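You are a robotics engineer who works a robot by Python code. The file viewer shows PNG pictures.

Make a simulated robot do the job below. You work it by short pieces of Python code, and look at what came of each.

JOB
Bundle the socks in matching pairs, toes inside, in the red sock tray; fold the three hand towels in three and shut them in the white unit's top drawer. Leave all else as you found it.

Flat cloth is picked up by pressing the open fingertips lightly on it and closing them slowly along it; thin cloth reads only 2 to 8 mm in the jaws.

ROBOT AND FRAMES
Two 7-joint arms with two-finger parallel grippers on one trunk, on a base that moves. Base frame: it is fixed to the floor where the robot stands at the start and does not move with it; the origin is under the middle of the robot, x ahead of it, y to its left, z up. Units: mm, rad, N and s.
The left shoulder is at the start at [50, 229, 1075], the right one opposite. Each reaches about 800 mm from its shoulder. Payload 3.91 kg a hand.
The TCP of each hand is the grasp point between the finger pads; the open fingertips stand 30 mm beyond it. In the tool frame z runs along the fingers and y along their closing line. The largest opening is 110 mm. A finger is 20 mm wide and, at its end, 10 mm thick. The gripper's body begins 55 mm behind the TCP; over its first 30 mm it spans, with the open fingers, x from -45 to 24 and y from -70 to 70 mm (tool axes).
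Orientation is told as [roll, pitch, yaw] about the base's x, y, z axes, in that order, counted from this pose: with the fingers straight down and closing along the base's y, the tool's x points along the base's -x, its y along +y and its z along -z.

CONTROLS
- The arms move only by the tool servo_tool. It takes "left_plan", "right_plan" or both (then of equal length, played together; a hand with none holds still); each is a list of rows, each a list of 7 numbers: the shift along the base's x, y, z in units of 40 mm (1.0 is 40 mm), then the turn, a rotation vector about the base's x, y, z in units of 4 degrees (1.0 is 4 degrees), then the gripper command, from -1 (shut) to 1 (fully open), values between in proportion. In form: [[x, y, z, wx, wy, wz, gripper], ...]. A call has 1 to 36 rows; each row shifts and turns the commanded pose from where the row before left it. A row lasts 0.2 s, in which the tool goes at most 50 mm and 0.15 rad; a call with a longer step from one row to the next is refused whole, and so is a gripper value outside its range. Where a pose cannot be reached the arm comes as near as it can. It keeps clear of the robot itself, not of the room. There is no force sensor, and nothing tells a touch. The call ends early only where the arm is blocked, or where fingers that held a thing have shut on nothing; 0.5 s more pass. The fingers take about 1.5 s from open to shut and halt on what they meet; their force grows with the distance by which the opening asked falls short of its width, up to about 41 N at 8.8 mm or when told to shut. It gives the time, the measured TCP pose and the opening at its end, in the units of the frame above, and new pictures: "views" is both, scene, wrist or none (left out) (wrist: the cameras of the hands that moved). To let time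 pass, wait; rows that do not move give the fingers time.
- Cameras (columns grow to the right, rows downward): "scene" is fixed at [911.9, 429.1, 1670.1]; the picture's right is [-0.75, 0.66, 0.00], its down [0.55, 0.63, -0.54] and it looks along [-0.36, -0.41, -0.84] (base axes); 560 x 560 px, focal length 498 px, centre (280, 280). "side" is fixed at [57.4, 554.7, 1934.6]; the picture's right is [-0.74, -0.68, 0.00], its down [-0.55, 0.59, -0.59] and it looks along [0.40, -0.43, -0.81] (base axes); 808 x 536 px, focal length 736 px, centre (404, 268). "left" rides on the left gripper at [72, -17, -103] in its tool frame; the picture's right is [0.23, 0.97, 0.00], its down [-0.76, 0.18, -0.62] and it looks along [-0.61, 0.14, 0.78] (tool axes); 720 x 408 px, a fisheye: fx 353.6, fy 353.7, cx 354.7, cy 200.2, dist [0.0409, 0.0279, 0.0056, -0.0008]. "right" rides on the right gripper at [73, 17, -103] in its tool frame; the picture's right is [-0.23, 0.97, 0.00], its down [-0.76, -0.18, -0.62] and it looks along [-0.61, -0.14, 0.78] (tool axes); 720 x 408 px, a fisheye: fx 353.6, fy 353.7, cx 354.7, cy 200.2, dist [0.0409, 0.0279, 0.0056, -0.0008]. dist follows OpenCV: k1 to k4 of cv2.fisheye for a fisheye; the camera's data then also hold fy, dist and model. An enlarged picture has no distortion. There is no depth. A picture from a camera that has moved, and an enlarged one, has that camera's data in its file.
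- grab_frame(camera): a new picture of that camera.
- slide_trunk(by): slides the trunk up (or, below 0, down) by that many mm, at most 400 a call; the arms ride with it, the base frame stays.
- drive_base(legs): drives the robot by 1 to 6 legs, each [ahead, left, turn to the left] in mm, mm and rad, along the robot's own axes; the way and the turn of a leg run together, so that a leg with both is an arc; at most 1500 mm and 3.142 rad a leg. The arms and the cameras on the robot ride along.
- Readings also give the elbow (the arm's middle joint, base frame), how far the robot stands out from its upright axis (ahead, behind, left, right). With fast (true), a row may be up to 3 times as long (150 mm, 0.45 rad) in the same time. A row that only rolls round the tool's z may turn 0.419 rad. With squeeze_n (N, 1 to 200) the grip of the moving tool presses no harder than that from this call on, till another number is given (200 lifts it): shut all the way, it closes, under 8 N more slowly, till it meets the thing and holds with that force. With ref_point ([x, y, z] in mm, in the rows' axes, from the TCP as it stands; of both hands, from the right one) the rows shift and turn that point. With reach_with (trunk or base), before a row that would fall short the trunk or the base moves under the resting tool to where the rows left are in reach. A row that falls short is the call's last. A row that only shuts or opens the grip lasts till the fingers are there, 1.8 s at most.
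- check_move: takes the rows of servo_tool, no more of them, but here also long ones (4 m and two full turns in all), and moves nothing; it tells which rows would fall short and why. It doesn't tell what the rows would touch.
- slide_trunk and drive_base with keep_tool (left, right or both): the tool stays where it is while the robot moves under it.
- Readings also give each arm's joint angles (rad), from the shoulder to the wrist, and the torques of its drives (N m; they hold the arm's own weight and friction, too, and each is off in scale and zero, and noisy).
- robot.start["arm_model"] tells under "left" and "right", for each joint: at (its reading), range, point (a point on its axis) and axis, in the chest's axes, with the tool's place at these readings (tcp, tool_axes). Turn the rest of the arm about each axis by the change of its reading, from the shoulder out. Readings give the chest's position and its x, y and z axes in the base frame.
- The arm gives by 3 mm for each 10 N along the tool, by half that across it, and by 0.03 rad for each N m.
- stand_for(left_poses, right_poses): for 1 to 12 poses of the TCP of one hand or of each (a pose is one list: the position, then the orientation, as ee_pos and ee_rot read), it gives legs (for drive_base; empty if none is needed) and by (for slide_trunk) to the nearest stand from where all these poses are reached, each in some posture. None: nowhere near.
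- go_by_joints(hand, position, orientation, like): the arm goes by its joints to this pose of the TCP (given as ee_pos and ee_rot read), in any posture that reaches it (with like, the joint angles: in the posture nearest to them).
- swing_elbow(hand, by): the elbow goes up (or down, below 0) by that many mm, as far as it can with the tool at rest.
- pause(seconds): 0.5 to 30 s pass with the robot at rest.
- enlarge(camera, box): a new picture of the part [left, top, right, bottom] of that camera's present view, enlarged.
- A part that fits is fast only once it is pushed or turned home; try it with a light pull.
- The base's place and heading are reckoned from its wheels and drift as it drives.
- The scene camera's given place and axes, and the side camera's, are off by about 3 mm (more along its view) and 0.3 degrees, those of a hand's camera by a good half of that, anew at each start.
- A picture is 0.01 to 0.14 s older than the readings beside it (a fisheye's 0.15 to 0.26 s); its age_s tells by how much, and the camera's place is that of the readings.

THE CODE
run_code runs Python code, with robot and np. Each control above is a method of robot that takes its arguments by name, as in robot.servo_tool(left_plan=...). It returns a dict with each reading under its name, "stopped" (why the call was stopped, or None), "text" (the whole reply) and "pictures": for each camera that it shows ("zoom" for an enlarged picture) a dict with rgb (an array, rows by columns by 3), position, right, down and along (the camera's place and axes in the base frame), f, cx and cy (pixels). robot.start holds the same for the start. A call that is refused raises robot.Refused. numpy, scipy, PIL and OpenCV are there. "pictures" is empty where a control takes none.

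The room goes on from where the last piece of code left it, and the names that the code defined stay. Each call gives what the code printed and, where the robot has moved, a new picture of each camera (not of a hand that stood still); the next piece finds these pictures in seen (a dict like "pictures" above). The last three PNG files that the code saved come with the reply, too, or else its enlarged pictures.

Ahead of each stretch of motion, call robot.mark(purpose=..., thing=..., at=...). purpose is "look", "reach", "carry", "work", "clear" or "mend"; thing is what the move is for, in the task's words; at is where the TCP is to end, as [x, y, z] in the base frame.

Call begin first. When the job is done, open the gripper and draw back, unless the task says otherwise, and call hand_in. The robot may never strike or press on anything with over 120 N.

Request:
begin()

```text
The code runs in /workdir/runs/start0.
clock: 0.0
left_ee_pos: [371.4, 192.6, 1013.4]
left_ee_rot: [0.0, -0.007, 0.007]
left_finger_gap: 110.0
left_joint angles: [2.318, 0.852, -2.005, 2.066, 2.053, -1.491, 1.098]
left_joint torques: [10.04, -2.82, 5.03, -3.11, 0.03, 0.04, 0.0]
left_elbow: [216.1, 449.8, 1217.0]
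right_ee_pos: [345.9, -68.3, 1008.9]
right_ee_rot: [-0.009, 0.002, 0.0]
right_finger_gap: 110.0
right_joint angles: [1.876, 0.511, -1.473, 2.014, -1.222, 1.682, -1.607]
right_joint torques: [11.83, 1.49, 6.02, -1.65, -0.06, 0.09, -0.12]
right_elbow: [315.9, -363.9, 1160.9]
trunk travel left (down, up): [-295.0, 208.0]
robot x, y, heading: [0.4, 0.9, 0.002]
stands out: [420.0, 300.0, 520.0, 420.0]
chest position: [0.2, -0.1, 1075.2]
chest axes: [[1.0, 0.0, 0.0], [0.0, 1.0, 0.0], [0.0, 0.0, 1.0]]
at 0 s; pictures: scene, right, left, side
```

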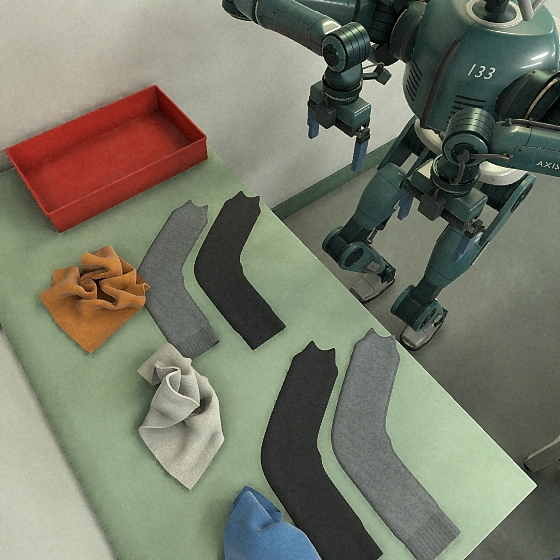

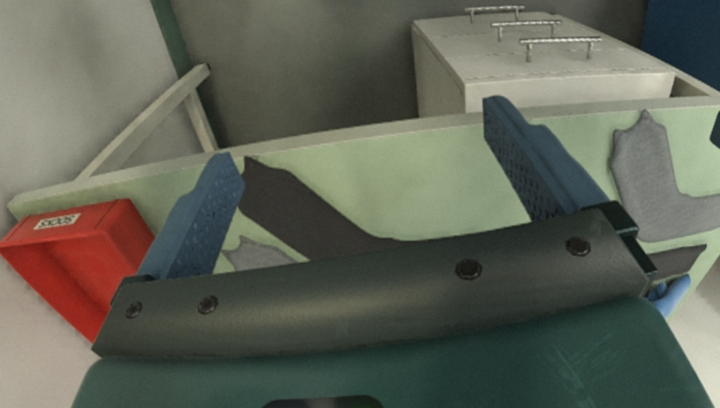

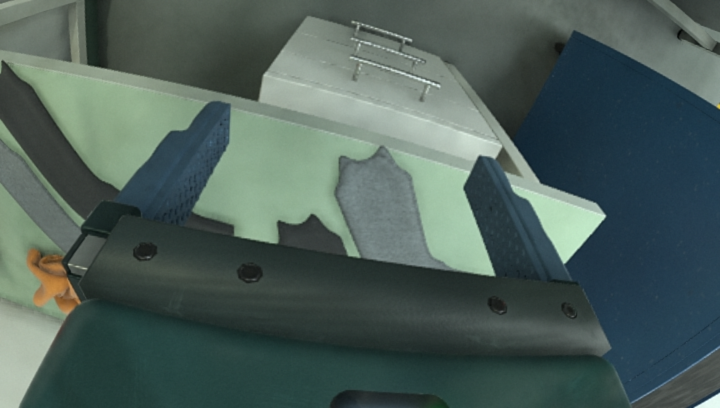

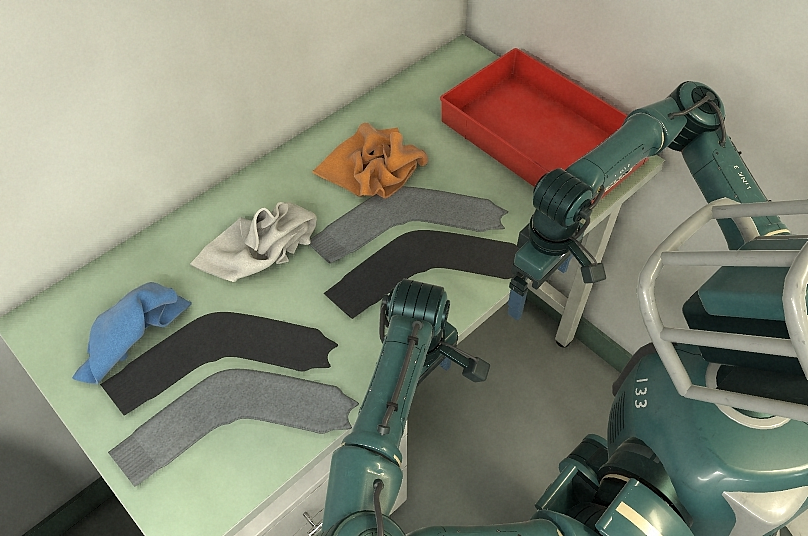

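```python
import json
print(robot.start.keys())
for k,v in robot.start.items():
    if k not in ('pictures','text'): print(k, v)
for k,v in robot.start['pictures'].items():
    print(k, {kk:(vv if kk!='rgb' else vv.shape) for kk,vv in v.items()})
print([m for m in dir(robot) if not m.startswith('_')])
r1=robot.enlarge(camera='side', box=[40,250,400,520])
r2=robot.enlarge(camera='side', box=[170,100,540,340])
r3=robot.enlarge(camera='scene', box=[0,60,300,360])
```

```text
dict_keys(['stopped', 'text', 'clock', 'left_ee_pos', 'left_ee_rot', 'left_finger_gap', 'left_joint angles', 'left_joint torques', 'left_elbow', 'right_ee_pos', 'right_ee_rot', 'right_finger_gap', 'right_joint angles', 'right_joint torques', 'right_elbow', 'trunk travel left (down, up)', 'robot x, y, heading', 'stands out', 'chest position', 'chest axes', 'pictures', 'arm_model'])
stopped None
clock 0.0
left_ee_pos [371.4, 192.6, 1013.4]
left_ee_rot [0.0, -0.007, 0.007]
left_finger_gap 110.0
left_joint angles [2.318, 0.852, -2.005, 2.066, 2.053, -1.491, 1.098]
left_joint torques [10.04, -2.82, 5.03, -3.11, 0.03, 0.04, 0.0]
left_elbow [216.1, 449.8, 1217.0]
right_ee_pos [345.9, -68.3, 1008.9]
right_ee_rot [-0.009, 0.002, 0.0]
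right_finger_gap 110.0
right_joint angles [1.876, 0.511, -1.473, 2.014, -1.222, 1.682, -1.607]
right_joint torques [11.83, 1.49, 6.02, -1.65, -0.06, 0.09, -0.12]
right_elbow [315.9, -363.9, 1160.9]
trunk travel left (down, up) [-295.0, 208.0]
robot x, y, heading [0.4, 0.9, 0.002]
stands out [420.0, 300.0, 520.0, 420.0]
chest position [0.2, -0.1, 1075.2]
chest axes [[1.0, 0.0, 0.0], [0.0, 1.0, 0.0], [0.0, 0.0, 1.0]]
arm_model {'left': {'at': [2.31762, 0.85172, -2.00521, 2.06682, 2.05251, -1.49034, 1.09729], 'range': [[-1.15192, 2.96706], [-0.40143, 2.56563], [-2.56563, 2.56563], [0.03491, 2.51327], [-2.86234, 2.86234], [-2.00713, 2.00713], [-3.00197, 3.00197]], 'point': [[50.0, 164.6, 0.0], [50.0, 229.0, 0.0], [95.0, 299.0, 41.6], [215.6, 450.3, 141.8], [275.9, 373.0, 143.8], [370.1, 192.8, 128.1], [370.5, 192.7, 73.1]], 'axis': [[0.0, -1.0, 0.0], [-0.6793, 0.0, 0.7338], [-0.4833, -0.7524, -0.4475], [0.3839, 0.2772, -0.8808], [-0.4619, 0.8836, 0.0767], [-0.8864, -0.4629, -0.006], [-0.007, 0.0005, 1.0]], 'slides': [False, False, False, False, False, False, False], 'tcp': [371.5, 192.7, -61.9], 'tool_axes': [[-0.9999, -0.0077, -0.007], [-0.0077, 1.0, -0.0005], [0.007, -0.0005, -1.0]]}, 'right': {'at': [1.87588, 0.51208, -1.47393, 2.01481, -1.22191, 1.68215, -1.60815], 'range': [[-1.15192, 2.96706], [-0.40143, 2.56563], [-2.56563, 2.56563], [0.03491, 2.51327], [-2.86234, 2.86234], [-2.00713, 2.00713], [-3.00197, 3.00197]], 'point': [[50.0, -164.6, 0.0], [50.0, -229.0, 0.0], [127.3, -274.6, 24.4], [316.5, -363.5, 85.9], [338.8, -269.5, 102.6], [346.3, -66.7, 123.7], [346.2, -67.2, 68.7]], 'axis': [[0.0, -1.0, 0.0], [0.3004, 0.0, -0.9538], [0.8315, -0.4899, 0.2618], [-0.3442, -0.0844, 0.9351], [0.0367, 0.994, 0.1032], [-0.9993, 0.0368, 0.001], [-0.0013, -0.008, -1.0]], 'slides':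 [False, False, False, False, False, False, False], 'tcp': [346.0, -68.3, -66.3], 'tool_axes': [[-1.0, -0.0005, 0.0013], [-0.0006, 1.0, -0.008], [-0.0013, -0.008, -1.0]]}}
scene {'position': array([ 911.9,  429.1, 1670.1]), 'right': array([-0.752 ,  0.6592,  0.    ]), 'down': array([ 0.5544,  0.6324, -0.541 ]), 'along': array([-0.3566, -0.4068, -0.841 ]), 'f': 497.9, 'cx': 280.0, 'cy': 280.0, 'age_s': 0.068, 'rgb': (560, 560, 3)}
right {'position': array([ 273.4,  -50.5, 1112.2]), 'right': array([ 0.2272,  0.9738, -0.007 ]), 'down': array([ 0.7623, -0.1733,  0.6235]), 'along': array([ 0.606 , -0.147 , -0.7818]), 'f': 353.6, 'cx': 354.7, 'cy': 200.2, 'fy': 353.7, 'dist': array([ 0.0409,  0.0279,  0.0056, -0.0008]), 'model': 'fisheye', 'age_s': 0.2, 'rgb': (408, 720, 3)}
left {'position': array([ 298.1,  174.6, 1116.6]), 'right': array([-0.2341,  0.9723, -0.0011]), 'down': array([0.7561, 0.1827, 0.6284]), 'along': array([ 0.6112,  0.1462, -0.7779]), 'f': 353.6, 'cx': 354.7, 'cy': 200.2, 'fy': 353.7, 'dist': array([ 0.0409,  0.0279,  0.0056, -0.0008]), 'model': 'fisheye', 'age_s': 0.184, 'rgb': (408, 720, 3)}
side {'position': array([  57.4,  554.7, 1934.6]), 'right': array([-0.7354, -0.6776,  0.    ]), 'down': array([-0.5471,  0.5937, -0.5901]), 'along': array([ 0.3999, -0.434 , -0.8073]), 'f': 736.3, 'cx': 404.0, 'cy': 268.0, 'age_s': 0.076, 'rgb': (536, 808, 3)}
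['Refused', 'start']
at 0 s; pictures: 002_zoom.png, 003_zoom.png, 004_zoom.png
```

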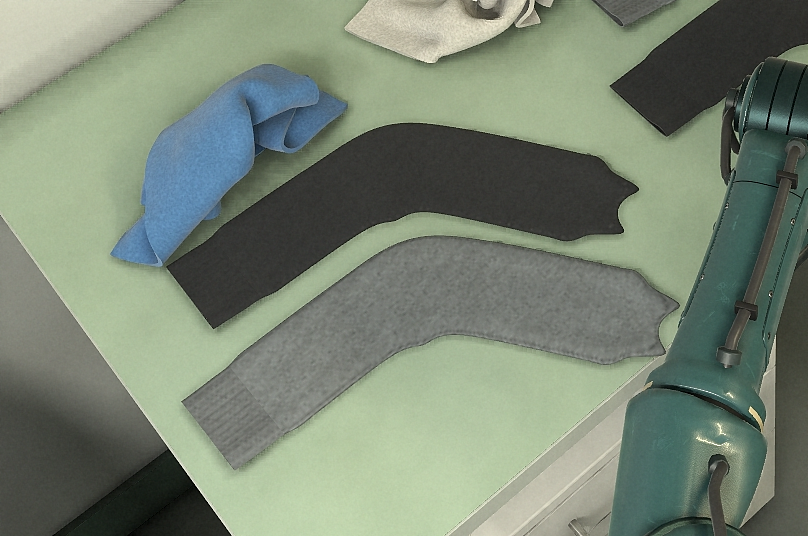

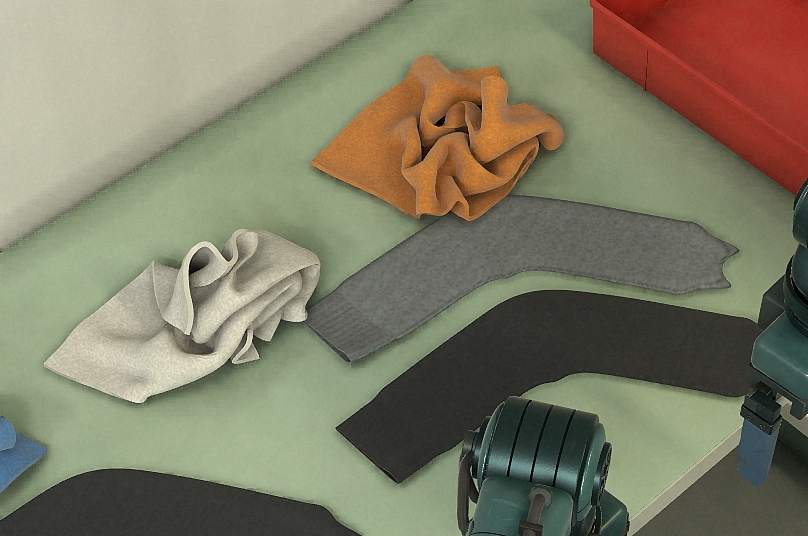

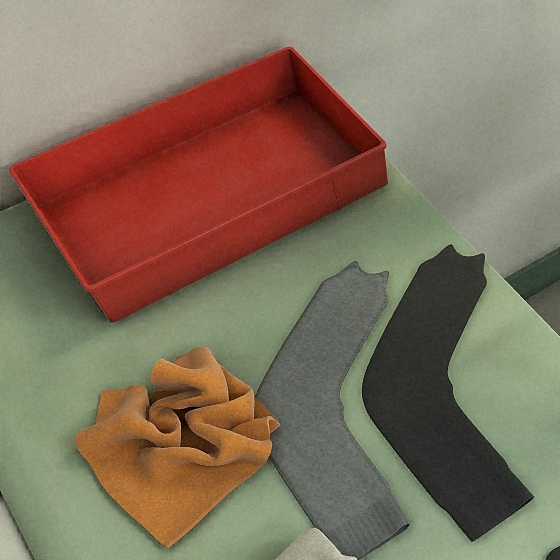

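```python
import cv2
from PIL import Image, ImageDraw
from scipy.spatial.transform import Rotation as Rot
np.set_printoptions(precision=1, suppress=True, linewidth=160)
def ray(c,u,v):
    if c.get('model')=='fisheye':
        K=np.array([[c['f'],0,c['cx']],[0,c.get('fy',c['f']),c['cy']],[0,0,1.]])
        p=cv2.fisheye.undistortPoints(np.array([[[u,v]]],float),K,np.array(c['dist'],float))[0,0]
        x,y=p
    else:
        x=(u-c['cx'])/c['f']; y=(v-c['cy'])/c['f']
    d=np.array(c['along'])+x*np.array(c['right'])+y*np.array(c['down'])
    return np.array(c['position'],float), d/np.linalg.norm(d)
def onz(c,u,v,z):
    o,d=ray(c,u,v); return o+d*(z-o[2])/d[2]
def tri(*obs):
    A=np.zeros((3,3));b=np.zeros(3);rs=[]
    for c,u,v in obs:
        o,d=ray(c,u,v);M=np.eye(3)-np.outer(d,d);A+=M;b+=M@o;rs.append((o,M))
    p=np.linalg.solve(A,b)
    return p,[round(float(np.linalg.norm(M@(p-o))),1) for o,M in rs]
def proj(c,P):
    P=np.asarray(P,float);q=P-np.array(c['position'])
    x=q@np.array(c['right']);y=q@np.array(c['down']);z=q@np.array(c['along'])
    if c.get('model')=='fisheye':
        r=np.sqrt(x*x+y*y)+1e-9;th=np.arctan2(r,z);k=c['dist']
        td=th*(1+k[0]*th**2+k[1]*th**4+k[2]*th**6+k[3]*th**8)
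        return np.stack([c['cx']+c['f']*td*x/r,c['cy']+c.get('fy',c['f'])*td*y/r],-1)
    return np.stack([c['cx']+c['f']*x/z,c['cy']+c['f']*y/z],-1)
S=robot.start['pictures']
pairs={'grey L cuff a':((432,563),(137,487)),'grey L cuff b':((460,531),(108,452)),
'grey L toe':((372,328),(358,403)),'black L toe':((312,340),(337,345)),
'black R cuff1':((286,327),(352,319)),'black R cuff2':((253,350),(324,292)),'orange corner':((90,353),(313,171)),'white corner':((190,489),(191,264)),
'tray top corner':((157,85),(635,118)),'tray corner2':((49,214),(441,97)),'tray corner3':((5,149),(516,48)),'tray bottom':((59,233),(442,121))}
for k,(a,b) in pairs.items():
    print(k,tri((S['scene'],*a),(S['side'],*b)))
```

```text
grey L cuff a (array([684.9, 548.6, 714.5]), [8.6, 8.6])
grey L cuff b (array([668. , 537.3, 890.3]), [3.0, 3.0])
grey L toe (array([483.4, 209.1, 805.6]), [3.1, 3.1])
black L toe (array([589.3, 153. , 805.9]), [1.2, 1.2])
black R cuff1 (array([608. ,  98. , 805.8]), [2.3, 2.3])
black R cuff2 (array([687.5,  92.6, 806.4]), [3.2, 3.2])
orange corner (array([ 922.9, -101.9,  811.3]), [2.7, 2.7])
white corner (array([921.6, 217.2, 805.7]), [1.1, 1.1])
tray top corner (array([ 458.1, -537.4,  941.1]), [11.9, 11.9])
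tray corner2 (array([ 828.3, -396.7,  877.2]), [3.4, 3.4])
tray corner3 (array([ 813. , -640.1,  876.1]), [2.5, 2.5])
tray bottom (array([ 829.5, -406.8,  803.1]), [2.0, 2.0])
at 0 s; pictures: none, as the robot has not moved
```

```python
TZ=803.
def ortho(c,x0,x1,y0,y1,z=TZ,s=1.0,grid=50,lab=100):
    # picture: up = +x, left = +y
    H=int((x1-x0)*s);W=int((y1-y0)*s)
    xs=x1-(np.arange(H)+.5)/s; ys=y1-(np.arange(W)+.5)/s
    X,Y=np.meshgrid(xs,ys,indexing='ij')
    uv=proj(c,np.stack([X,Y,np.full_like(X,z)],-1)).astype(np.float32)
    im=cv2.remap(np.ascontiguousarray(c['rgb']),uv[...,0],uv[...,1],cv2.INTER_CUBIC)
    if grid:
        ov=im.copy()
        for x in np.arange(np.ceil(x0/grid)*grid,x1,grid):
            r=int((x1-x)*s);cv2.line(ov,(0,r),(W,r),(255,255,0) if x%lab==0 else (255,255,255),1)
        for y in np.arange(np.ceil(y0/grid)*grid,y1,grid):
            q=int((y1-y)*s);cv2.line(ov,(q,0),(q,H),(255,255,0) if y%lab==0 else (255,255,255),1)
        im=cv2.addWeighted(ov,.25,im,.75,0)
        for x in np.arange(np.ceil(x0/lab)*lab,x1,lab):
            cv2.putText(im,str(int(x)),(2,int((x1-x)*s)-2),cv2.FONT_HERSHEY_SIMPLEX,.42,(0,0,255),1,cv2.LINE_AA)
        for y in np.arange(np.ceil(y0/lab)*lab,y1,lab):
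            cv2.putText(im,str(int(y)),(int((y1-y)*s)+2,12),cv2.FONT_HERSHEY_SIMPLEX,.42,(0,0,255),1,cv2.LINE_AA)
    return im
def save(im,n): Image.fromarray(im).save(n+'.png')
save(ortho(S['side'],350,1150,-750,750,s=0.9),'o_side')
save(ortho(S['scene'],350,1150,-750,750,s=0.9),'o_scene')
```

```text
at 0 s; pictures: o_side.png, o_scene.png
```

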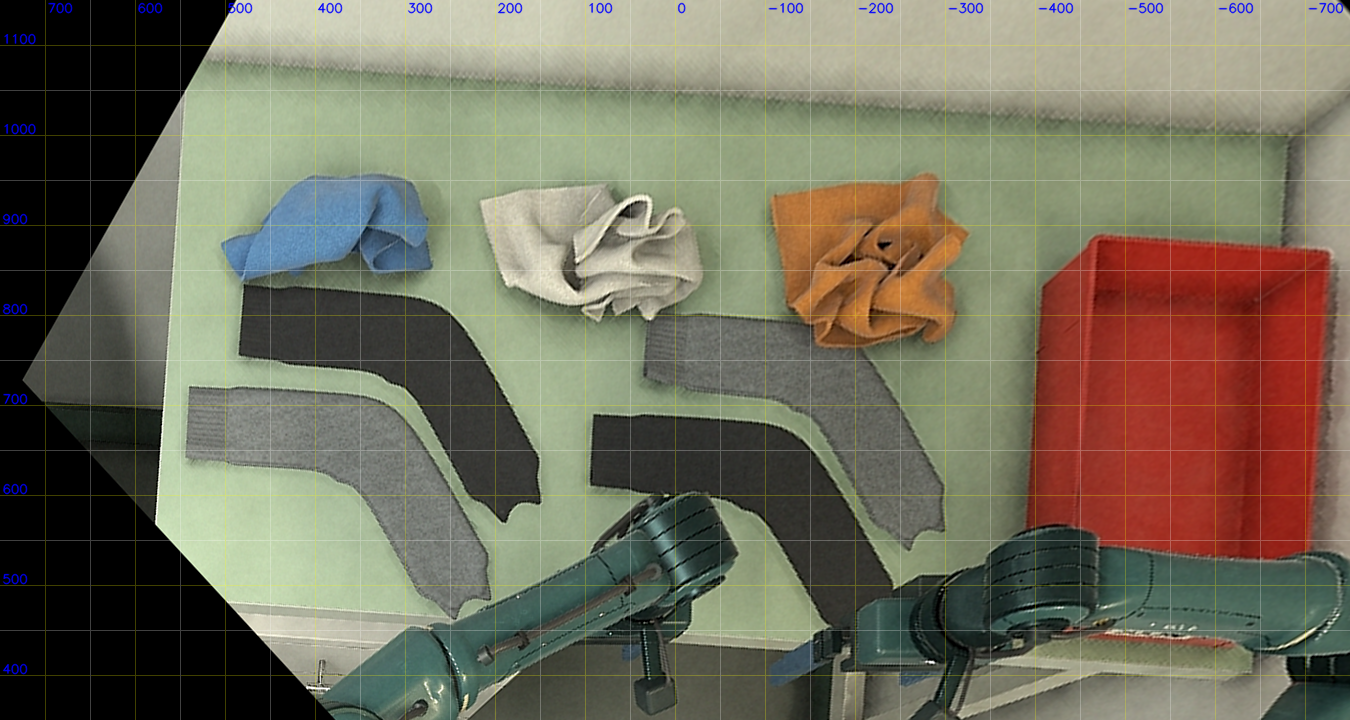

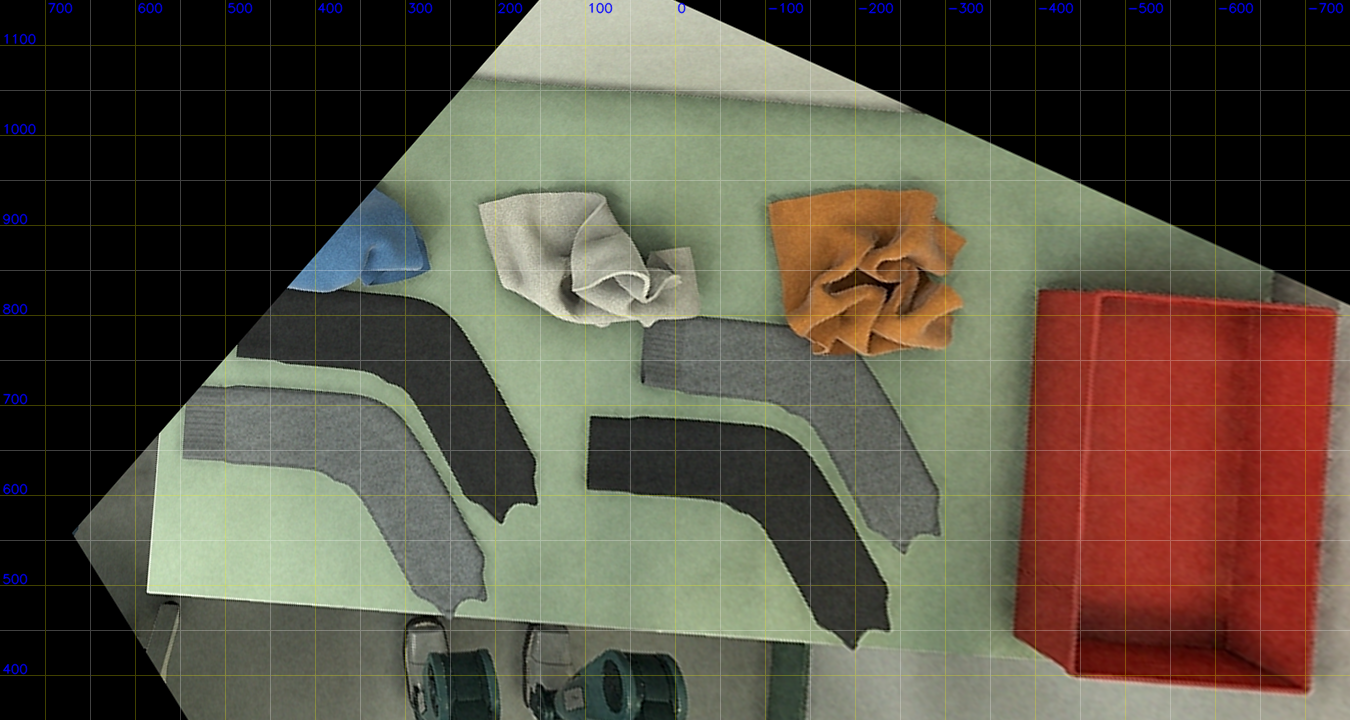

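```python
zl=robot.enlarge(camera='left', box=[240,0,540,170])['pictures']['zoom']
zr=robot.enlarge(camera='right', box=[400,0,720,130])['pictures']['zoom']
zc=robot.enlarge(camera='side', box=[270,190,420,330])['pictures']['zoom']
```

```text
at 0 s; pictures: 005_zoom.png, 006_zoom.png, 007_zoom.png
```

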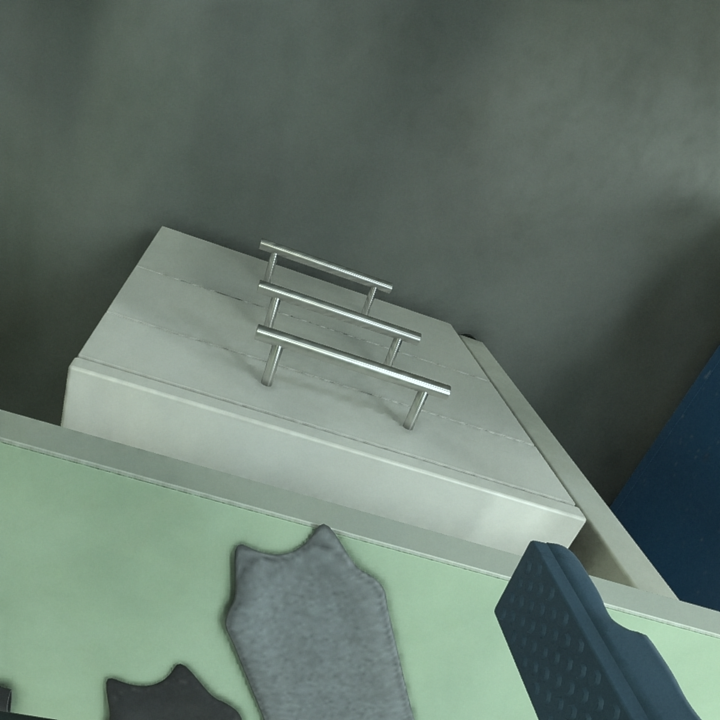

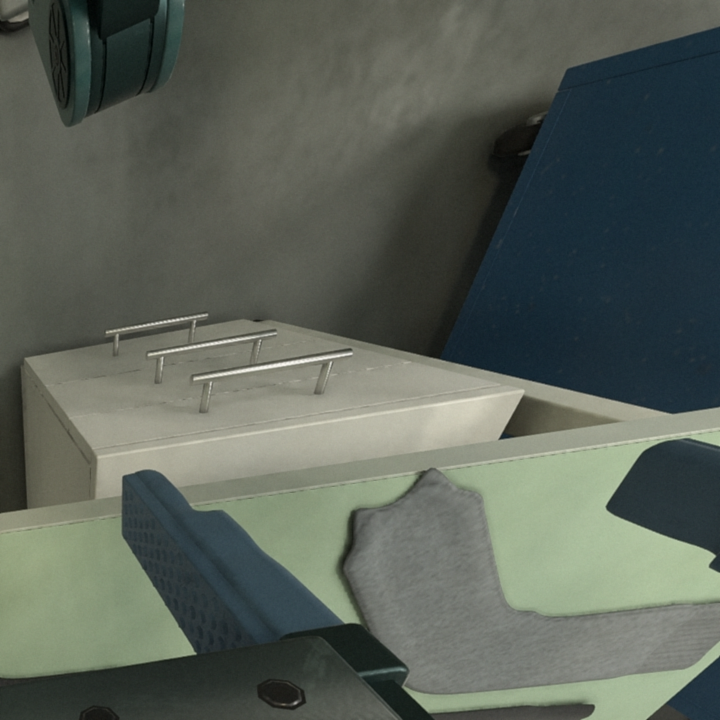

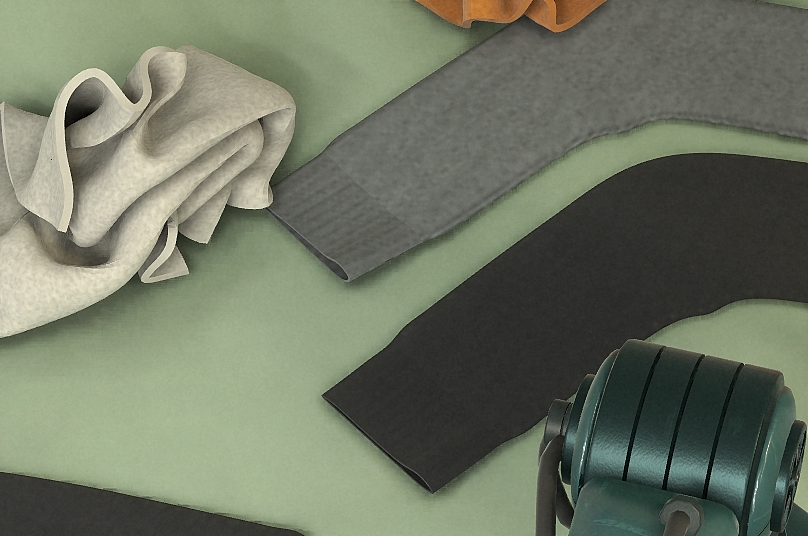

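```python
pts={'top handle R end':((257,330),(193,378)),'top handle L end':((451,391),(353,352)),
'post R base':((266,384),(203,411)),'post L base':((409,427),(319,392)),
'h2 R':((259,285),(147,354)),'h2 L':((421,338),(276,332)),'h3 R':((260,244),(106,334)),'h3 L':((392,290),(208,316)),
'unit top front R':((70,368),(97,456)),'unit top front L':((586,517),(524,391)),'bottom R':((163,227),(25,358)),'gap1 R':((112,310),(70,416)),
'toe':((324,526),(431,469))}
for k,(a,b) in pts.items(): print(k,tri((zl,*a),(zr,*b)))
print(tri((zl,324,526),(zr,431,469),(S['side'],349,428)))
z1=robot.enlarge(camera='left', box=[480,0,720,408])['pictures']['zoom']
z2=robot.enlarge(camera='right', box=[0,0,300,350])['pictures']['zoom']
z3=robot.enlarge(camera='side', box=[200,400,460,536])['pictures']['zoom']
```

```text
top handle R end (array([468.4, 208.6, 492.2]), [5.0, 5.0])
top handle L end (array([481.4, 386.3, 486.9]), [3.5, 3.5])
post R base (array([512. , 226.8, 486.3]), [5.1, 5.1])
post L base (array([522.4, 363.9, 480.3]), [4.6, 4.6])
h2 R (array([471.2, 209.6, 327.6]), [5.5, 5.5])
h2 L (array([484.5, 389.2, 320. ]), [4.2, 4.2])
h3 R (array([475.6, 209.9, 104.8]), [5.3, 5.3])
h3 L (array([489.8, 390.9,  94.6]), [4.8, 4.8])
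unit top front R (array([501.7,  76.3, 578.4]), [5.7, 5.7])
unit top front L (array([534.9, 516.9, 564.3]), [2.5, 2.5])
bottom R (array([509.7,  77.5, -30.9]), [6.7, 6.7])
gap1 R (array([503.9,  79.9, 415.1]), [5.1, 5.1])
toe (array([471.9, 247.8, 790.3]), [3.9, 3.9])
(array([468.6, 245.2, 794.4]), [4.9, 3.3, 1.8])
at 0 s; pictures: 008_zoom.png, 009_zoom.png, 010_zoom.png
```

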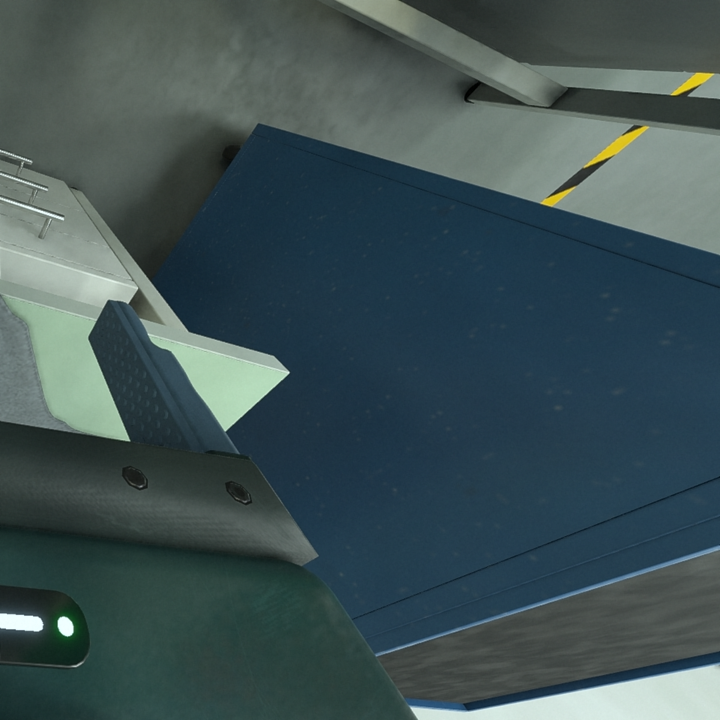

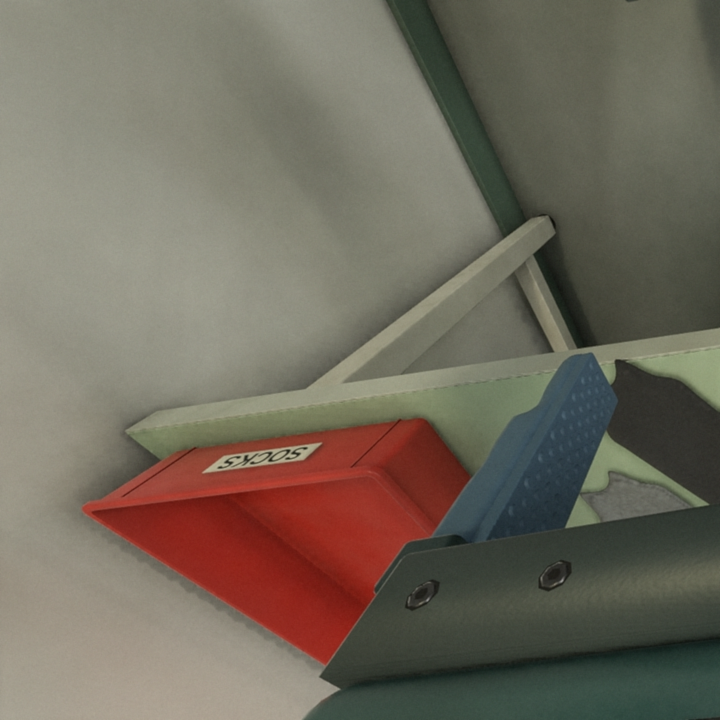

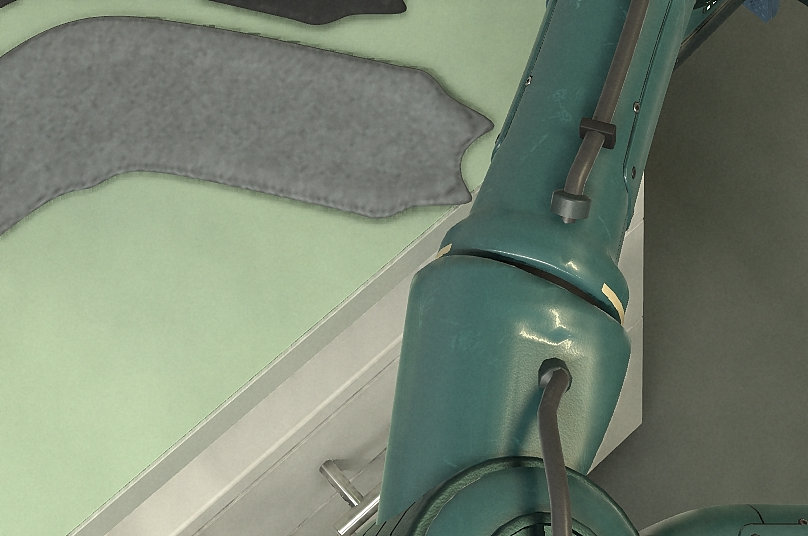

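```python
z1=robot.enlarge(camera='scene', box=[290,0,560,370])['pictures']['zoom']
z2=robot.enlarge(camera='side', box=[480,180,808,536])['pictures']['zoom']
for nm,c,uv,zs in [('R foot toe',S['scene'],(362,301),[20]),('L foot toe',S['scene'],(410,348),[20]),('R knee',S['scene'],(328,245),[300,400,500]),('L knee',S['scene'],(394,318),[300,400,500])]:
    print(nm,[onz(c,*uv,z) for z in zs])
print(tri((S['scene'],482,72),(S['side'],642,394)))
print(tri((S['scene'],335,253),(S['side'],548,487)))
```

```text
R foot toe [array([ 38.8, -89.6,  20. ])]
L foot toe [array([ 51.2, 161.6,  20. ])]
R knee [array([ 113.2, -232.4,  300. ]), array([ 171.5, -184.2,  400. ]), array([ 229.8, -135.9,  500. ])]
L knee [array([156.5, 106.7, 300. ]), array([211.6, 130.2, 400. ]), array([266.7, 153.8, 500. ])]
(array([ 118.3,   67.5, 1125.5]), [3.5, 3.5])
(array([204.4, -84.3, 437.5]), [42.0, 42.0])
at 0 s; pictures: 011_zoom.png, 012_zoom.png
```

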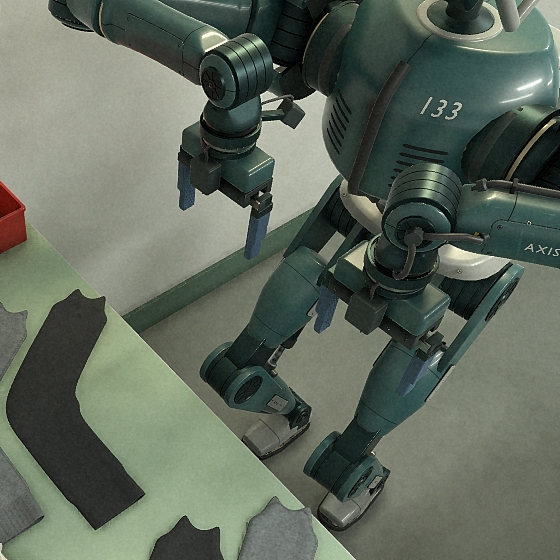

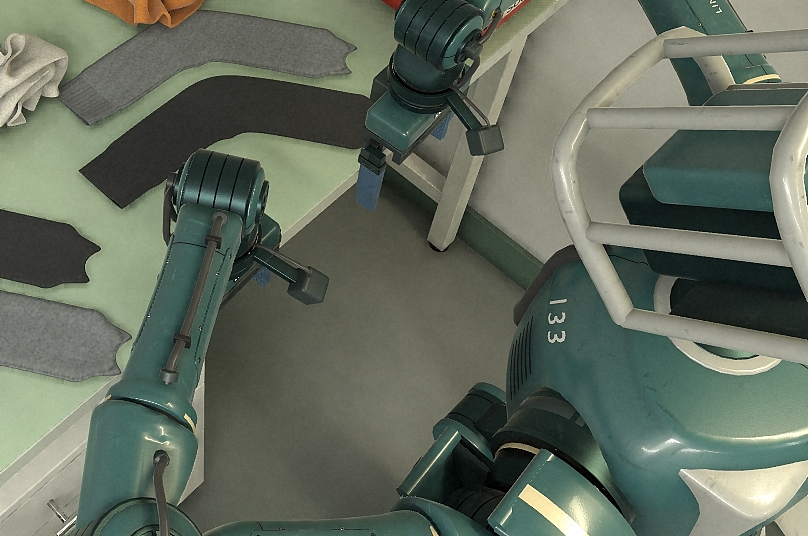

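```python
from scipy.optimize import least_squares
AM=robot.start['arm_model']
R0=np.diag([-1.,1,-1])
def Rof(rpy): return Rot.from_euler('xyz',rpy).as_matrix()@R0
def rpyof(R): return Rot.from_matrix(R@R0).as_euler('xyz')
def fk(h,q):
    m=AM[h];R=np.eye(3);t=np.zeros(3);pts=[]
    for i in range(7):
        p=np.array(m['point'][i]);a=np.array(m['axis'][i]);a=a/np.linalg.norm(a)
        pts.append(R@p+t)
        Ri=Rot.from_rotvec(a*(q[i]-m['at'][i])).as_matrix()
        t=t+R@(p-Ri@p);R=R@Ri
    return R@np.array(m['tcp'])+t, R@np.array(m['tool_axes']).T, pts
def ik(h,p,R,q0,chest,head=0.,w=0.02):
    Rc=Rot.from_euler('z',head).as_matrix()
    pl=Rc.T@(np.array(p)-chest);Rl=Rc.T@R
    lo,hi=np.array(AM[h]['range']).T
    def f(q):
        a,b,_=fk(h,q)
        return np.r_[(a-pl)/100,Rot.from_matrix(b@Rl.T).as_rotvec(),w*(q-q0)]
    s=least_squares(f,np.clip(q0,lo+.04,hi-.04),bounds=(lo+.03,hi-.03))
    r=f(s.x);_,_,pts=fk(h,s.x)
    return s.x,np.linalg.norm(r[:3])*100,np.linalg.norm(r[3:6]),Rc@pts[3]+chest
zs1=robot.enlarge(camera='side', box=[60,270,400,510])['pictures']['zoom']
zs2=robot.enlarge(camera='scene', box=[110,170,310,370])['pictures']['zoom']
zs3=robot.enlarge(camera='scene', box=[240,310,490,560])['pictures']['zoom']
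save(ortho(zs1,430,880,120,580,z=805,s=2),'a')
save(ortho(zs3,430,880,120,580,z=805,s=2),'b')
save(ortho(zs2,400,850,-330,130,z=805,s=2),'c')
print(robot.stand_for(left_poses=[[793,450,833,0,0,0],[648,60,833,0,0,0],[760,0,833,0,0,0],[680,510,833,0,0,0]],right_poses=[[610,190,833,0,0,0],[470,-198,833,0,0,0],[600,-500,900,0,0,0],[670,390,833,0,0,0]]))
```

```text
{'stopped': None, 'text': 'legs: None\nby: None', 'legs': None, 'by': None, 'pictures': {}}
at 0 s; pictures: scene, side, a.png, b.png, c.png
```

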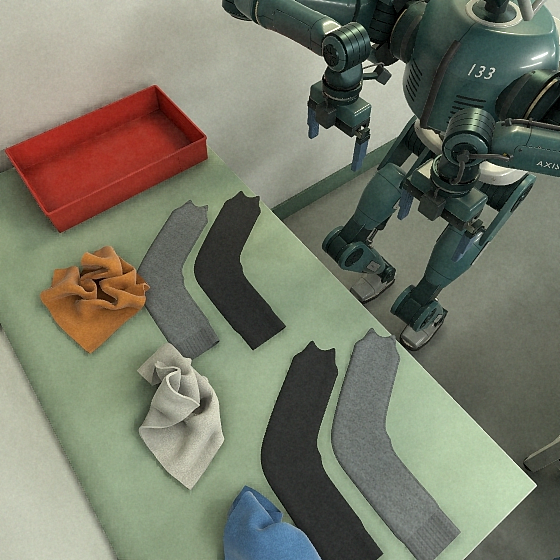

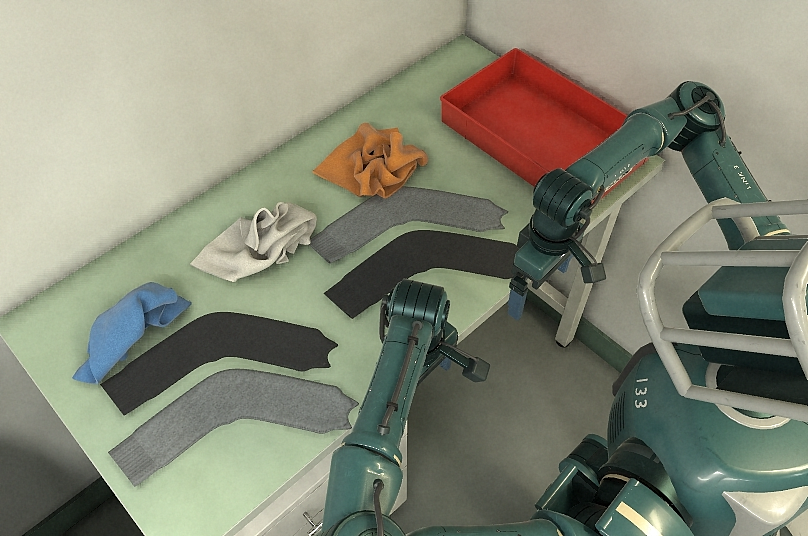

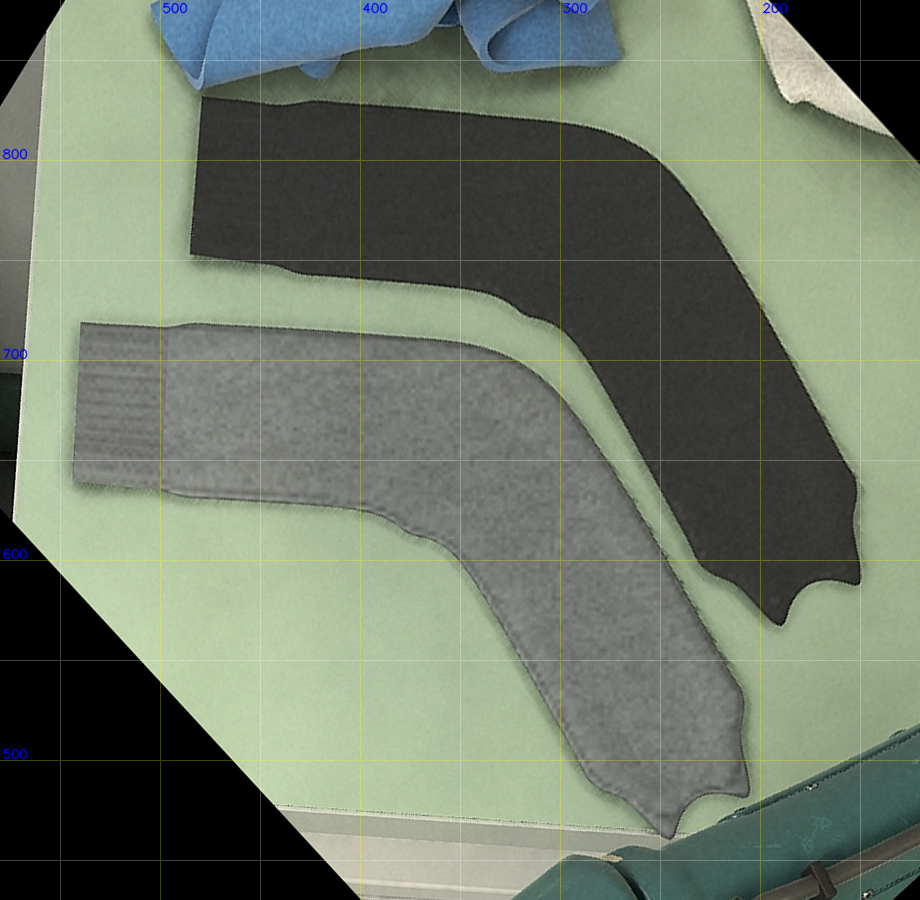

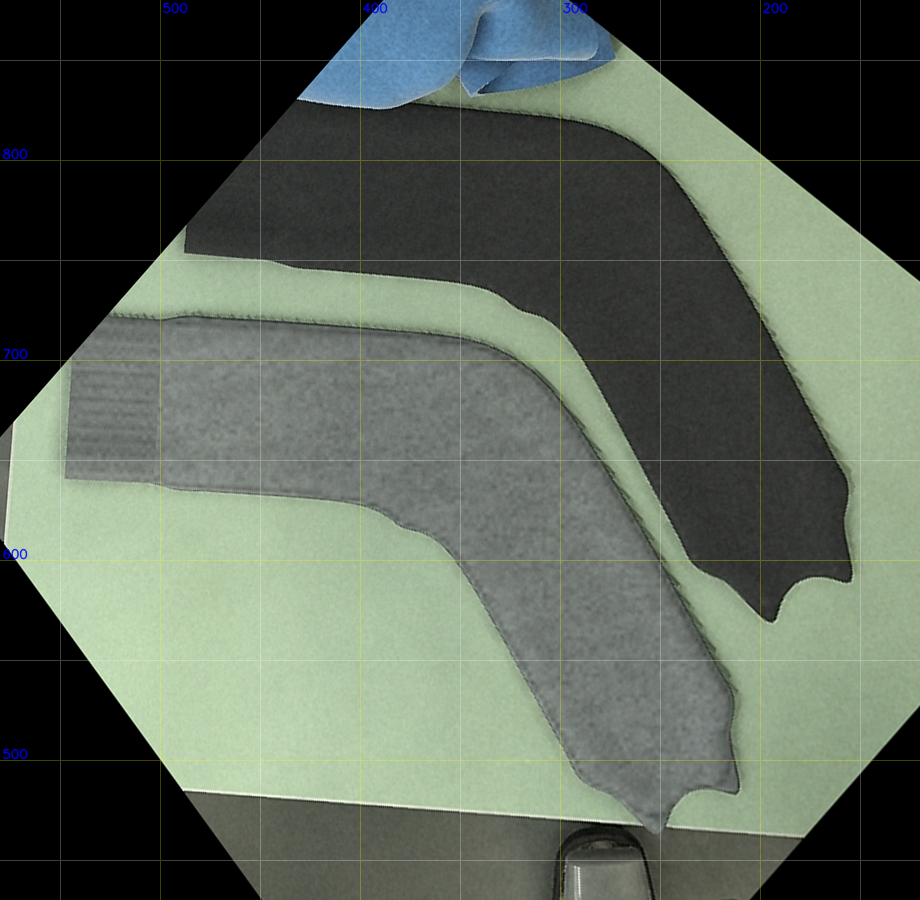

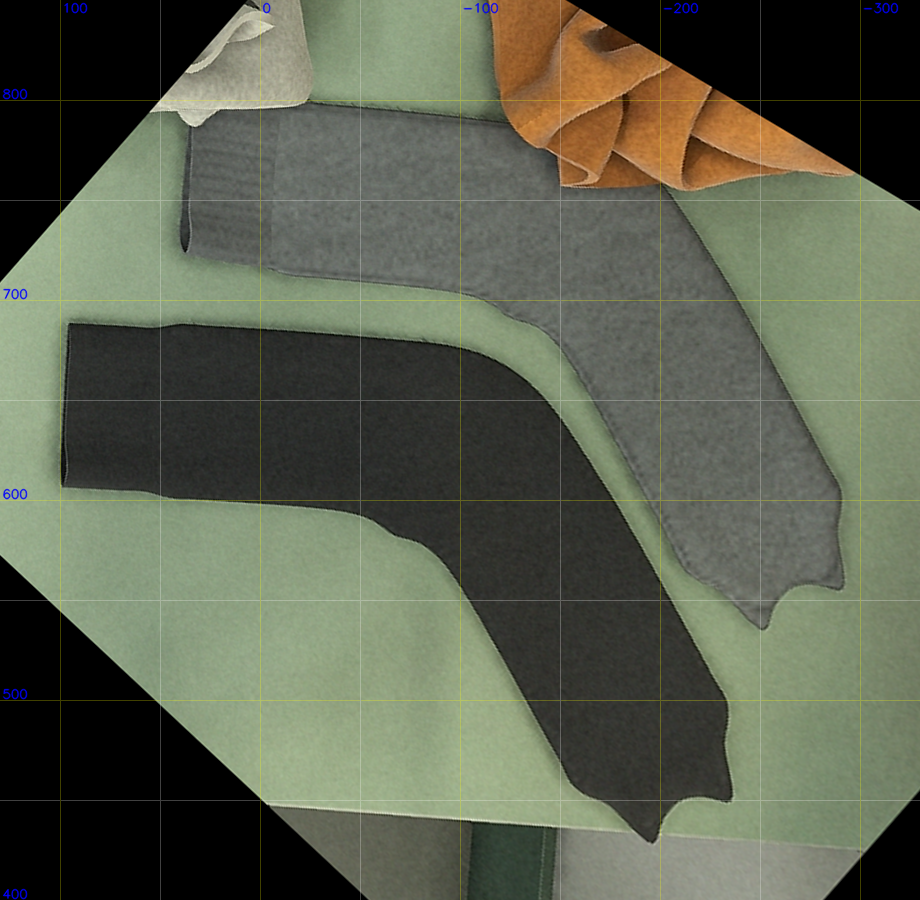

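```python
from scipy.interpolate import PchipInterpolator
from scipy.spatial.transform import Slerp
D2R=np.pi/180
def ori(yaw=0,tilt=0,side=0):
    # yaw about z (deg); tilt: fingers lean to the hand's forward side (about closing line); side: fingers lean to +closing line
    return Rot.from_euler('z',yaw*D2R).as_matrix()@Rot.from_euler('y',-tilt*D2R).as_matrix()@Rot.from_euler('x',side*D2R).as_matrix()@R0
def tip2tcp(p,R): return np.array(p,float)-30*R[:,2]
def G(mm): return float(np.clip(mm/55.-1,-1,1))
CMD={};LAST={}
def anchor(r,hs=('left','right')):
    for h in hs:
        g=CMD[h][2] if h in CMD else 1.0
        CMD[h]=[np.array(r[h+'_ee_pos'],float),Rof(r[h+'_ee_rot']),g]
def note(r):
    LAST.update({k:v for k,v in r.items() if k not in('pictures','text')})
anchor(robot.start);note(robot.start)
def plan(wps,v=42.,w=0.12,ease=True,nmin=1):
    hs=list(wps);n=len(wps[hs[0]])
    K={}
    for h in hs:
        k=[CMD[h]]
        for x in wps[h]:
            x=list(x)+[None]*(3-len(x))
            k.append([k[-1][0] if x[0] is None else np.array(x[0],float),k[-1][1] if x[1] is None else x[1],k[-1][2] if x[2] is None else x[2]])
        K[h]=k
    vs=v if hasattr(v,'__len__') else [v]*n
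    dt=[max(max(np.linalg.norm(K[h][i+1][0]-K[h][i][0])/vs[i],Rot.from_matrix(K[h][i+1][1]@K[h][i][1].T).magnitude()/w,0.3) for h in hs) for i in range(n)]
    T=np.r_[0,np.cumsum(dt)]
    N=max(nmin,int(np.ceil(T[-1]+(1.2 if ease else 0))))
    while True:
        sp=np.ones(N)
        if ease and N>=3: sp[0]=.5;sp[-1]=.4
        if ease and N>=7: sp[1]=.85;sp[-2]=.75
        t=np.r_[0,np.cumsum(sp)];t=t/t[-1]*T[-1];t[-1]=T[-1]
        out={};ok=True;path={}
        for h in hs:
            P=PchipInterpolator(T,np.array([k[0] for k in K[h]]))(t) if n>1 else K[h][0][0]+np.outer(t/T[-1],K[h][1][0]-K[h][0][0])
            Rs=Slerp(T,Rot.from_matrix([k[1] for k in K[h]]))(t)
            g=np.interp(t,T,[k[2] for k in K[h]])
            dP=np.diff(P,axis=0);dR=(Rs[1:]*Rs[:-1].inv()).as_rotvec()
            if np.linalg.norm(dP,axis=1).max()>49 or np.linalg.norm(dR,axis=1).max()>.147: ok=False
            out[h]=np.c_[dP/40,dR/(4*D2R),np.clip(g[1:],-1,1)].tolist();path[h]=(P,Rs,g)
        if ok: return out,{h:K[h][-1] for h in hs},path
        N+=1
def status(r,hs):
    for h in hs:
        p=np.array(r[h+'_ee_pos']);e=Rot.from_matrix(Rof(r[h+'_ee_rot'])@CMD[h][1].T).as_rotvec()/D2R
        print(h,'pos',p,'err',p-CMD[h][0],'rot err',e,'gap',r[h+'_finger_gap'],'q',[round(x,2) for x in r[h+'_joint angles']],'elb',np.round(r[h+'_elbow']),'tq',r[h+'_joint torques'])
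    print('t',r['clock'],'chest',r['chest position'],'stopped',r['stopped'])
def run(rows,end,show=True,**kw):
    hs=list(rows);N=len(rows[hs[0]]);nb=int(np.ceil(N/36));sz=int(np.ceil(N/nb))
    for i in range(0,N,sz):
        r=robot.servo_tool(**{h+'_plan':rows[h][i:i+sz] for h in hs},**kw);note(r)
        if r['stopped']:
            print('STOPPED',r['text']);anchor(r,hs)
            for h in hs: CMD[h][2]=rows[h][min(i+sz,N)-1][6]
            raise RuntimeError('stopped')
    for h in hs: CMD[h]=list(end[h])
    if show: status(r,hs)
    return r
def go(left=None,right=None,v=42.,w=0.12,ease=True,nmin=1,show=True,**kw):
    wps={h:x for h,x in(('left',left),('right',right)) if x is not None}
    rows,end,_=plan(wps,v,w,ease,nmin)
    return run(rows,end,show,**kw)
def chk(left=None,right=None,v=42.,w=0.12):
    wps={h:x for h,x in(('left',left),('right',right)) if x is not None}
    rows,end,_=plan(wps,v,w)
    N=len(next(iter(rows.values())))
    if N>36:
        k=int(np.ceil(N/36))
        for h in rows:
            a=np.array(rows[h]);o=[]
            for i in range(0,N,k):
                b=a[i:i+k];Rr=Rot.identity()
                for x in b: Rr=Rot.from_rotvec(x[3:6]*4*D2R)*Rr
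                o.append(list(b[:,:3].sum(0))+list(Rr.as_rotvec()/(4*D2R))+[b[-1,6]])
            rows[h]=o
    r=robot.check_move(**{h+'_plan':rows[h] for h in rows});print(N,'rows:',r['text']);return r
chest=np.array([220,130,1075.]);hd=-0.074
for h,L in {'left':[((798,445,835),ori(-4)),((652,59,838),ori(-4)),((767,-2,835),ori(-4)),((767,-2,835),ori(-4,15)),((685,505,838),ori(-4))],
            'right':[((622,189,835),ori(-60)),((622,189,835),ori(29)),((483,-201,838),ori(-60)),((483,-201,838),ori(29)),((589,-257,835),ori(-60)),((517,245,838),ori(-60)),((665,390,835),ori(86)),((665,390,835),ori(86,25)),((560,-480,900),ori(0))]}.items():
    q=np.array(LAST[h+'_joint angles'])
    for p,R in L:
        q,e1,e2,el=ik(h,p,R,q,chest,hd);print(h,p,np.round(q,2).tolist(),round(e1,1),round(e2,3),el)
```

```text
left (798, 445, 835) [1.8, 0.78, -2.16, 1.23, 1.88, -1.24, 0.35] 0.0 0.001 [ 529.3  544.2 1117. ]
left (652, 59, 838) [1.83, 0.04, -2.05, 1.51, 1.89, -1.14, 1.33] 0.0 0.001 [ 587.9  327.7 1146.6]
left (767, -2, 835) [1.6, -0.33, -1.99, 0.52, 1.96, -1.38, 0.81] 0.1 0.002 [ 564.5  215.5 1073.8]
left (767, -2, 835) [1.72, -0.21, -2.08, 0.95, 1.77, -1.11, 1.15] 0.0 0.001 [ 577.6  251.1 1109.5]
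left (685, 505, 838) [1.98, 1.21, -2.23, 1.72, 1.67, -1.28, 0.45] 0.0 0.001 [ 425.2  630.3 1112.5]
right (622, 189, 835) [1.58, -0.01, -1.74, 1.5, -1.55, 1.4, -0.66] 0.0 0.001 [ 563.6 -101.7 1074.5]
right (622, 189, 835) [1.58, -0.01, -1.73, 1.51, -1.56, 1.41, -2.21] 0.0 0.001 [ 563.6 -101.9 1073. ]
right (483, -201, 838) [1.56, 1.49, -1.76, 2.41, -1.72, 1.44, -1.24] 0.0 0.001 [ 273.3 -412.  1070.7]
right (483, -201, 838) [1.57, 1.49, -1.77, 2.41, -1.72, 1.44, -2.79] 0.0 0.001 [ 273.4 -412.  1070.9]
right (589, -257, 835) [1.57, 1.31, -1.73, 1.96, -1.63, 1.42, -1.51] 0.0 0.001 [ 330.3 -402.9 1071.4]
right (517, 245, 838) [1.49, -0.17, -1.66, 1.67, -1.65, 1.5, -0.32] 0.0 0.001 [ 558.5  -52.1 1049.8]
right (665, 390, 835) [1.46, -0.37, -1.69, 1.11, -1.85, 1.05, -2.97] 24.5 0.49 [ 541.6    7.9 1042.1]
right (665, 390, 835) [1.55, -0.37, -1.83, 1.11, -1.7, 0.79, -2.97] 8.3 0.259 [ 543.4    7.3 1062.7]
right (560, -480, 900) [2.52, 1.51, -2.54, 1.56, -1.66, 1.55, -2.97] 7.1 0.256 [ 261.6 -412.2 1090.8]
at 0 s; pictures: none, as the robot has not moved
```

```python
robot.mark(purpose='reach',thing='black sock',at=[798,445,835])
r=robot.drive_base(legs=[[215,138,-0.076]]);note(r);anchor(r)
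print(r['text'])
```

```text
clock: 7.9
left_ee_pos: [543.6, 267.9, 1013.2]
left_ee_rot: [0.0, -0.005, -0.049]
left_finger_gap: 110.0
left_joint angles: [2.318, 0.852, -2.005, 2.066, 2.053, -1.491, 1.098]
left_joint torques: [9.81, -2.83, 5.07, -3.28, 0.1, 0.03, -0.06]
left_elbow: [401.9, 534.0, 1217.1]
right_ee_pos: [503.5, 8.9, 1008.7]
right_ee_rot: [-0.009, 0.002, -0.056]
right_finger_gap: 110.0
right_joint angles: [1.876, 0.511, -1.475, 2.014, -1.222, 1.682, -1.607]
right_joint torques: [11.81, 1.01, 6.1, -1.58, 0.02, 0.15, -0.12]
right_elbow: [456.9, -284.0, 1160.9]
trunk travel left (down, up): [-295.0, 208.0]
robot x, y, heading: [162.5, 93.0, -0.057]
stands out: [420.0, 300.0, 520.0, 420.0]
chest position: [161.8, 96.3, 1075.2]
chest axes: [[0.9984, -0.0563, -0.0008], [0.0563, 0.9984, -0.0002], [0.0009, 0.0002, 1.0]]
stopped in leg 1: the robot was blocked; the commanded pose is now the measured one
at 8 s; pictures: scene, right, left, side
```

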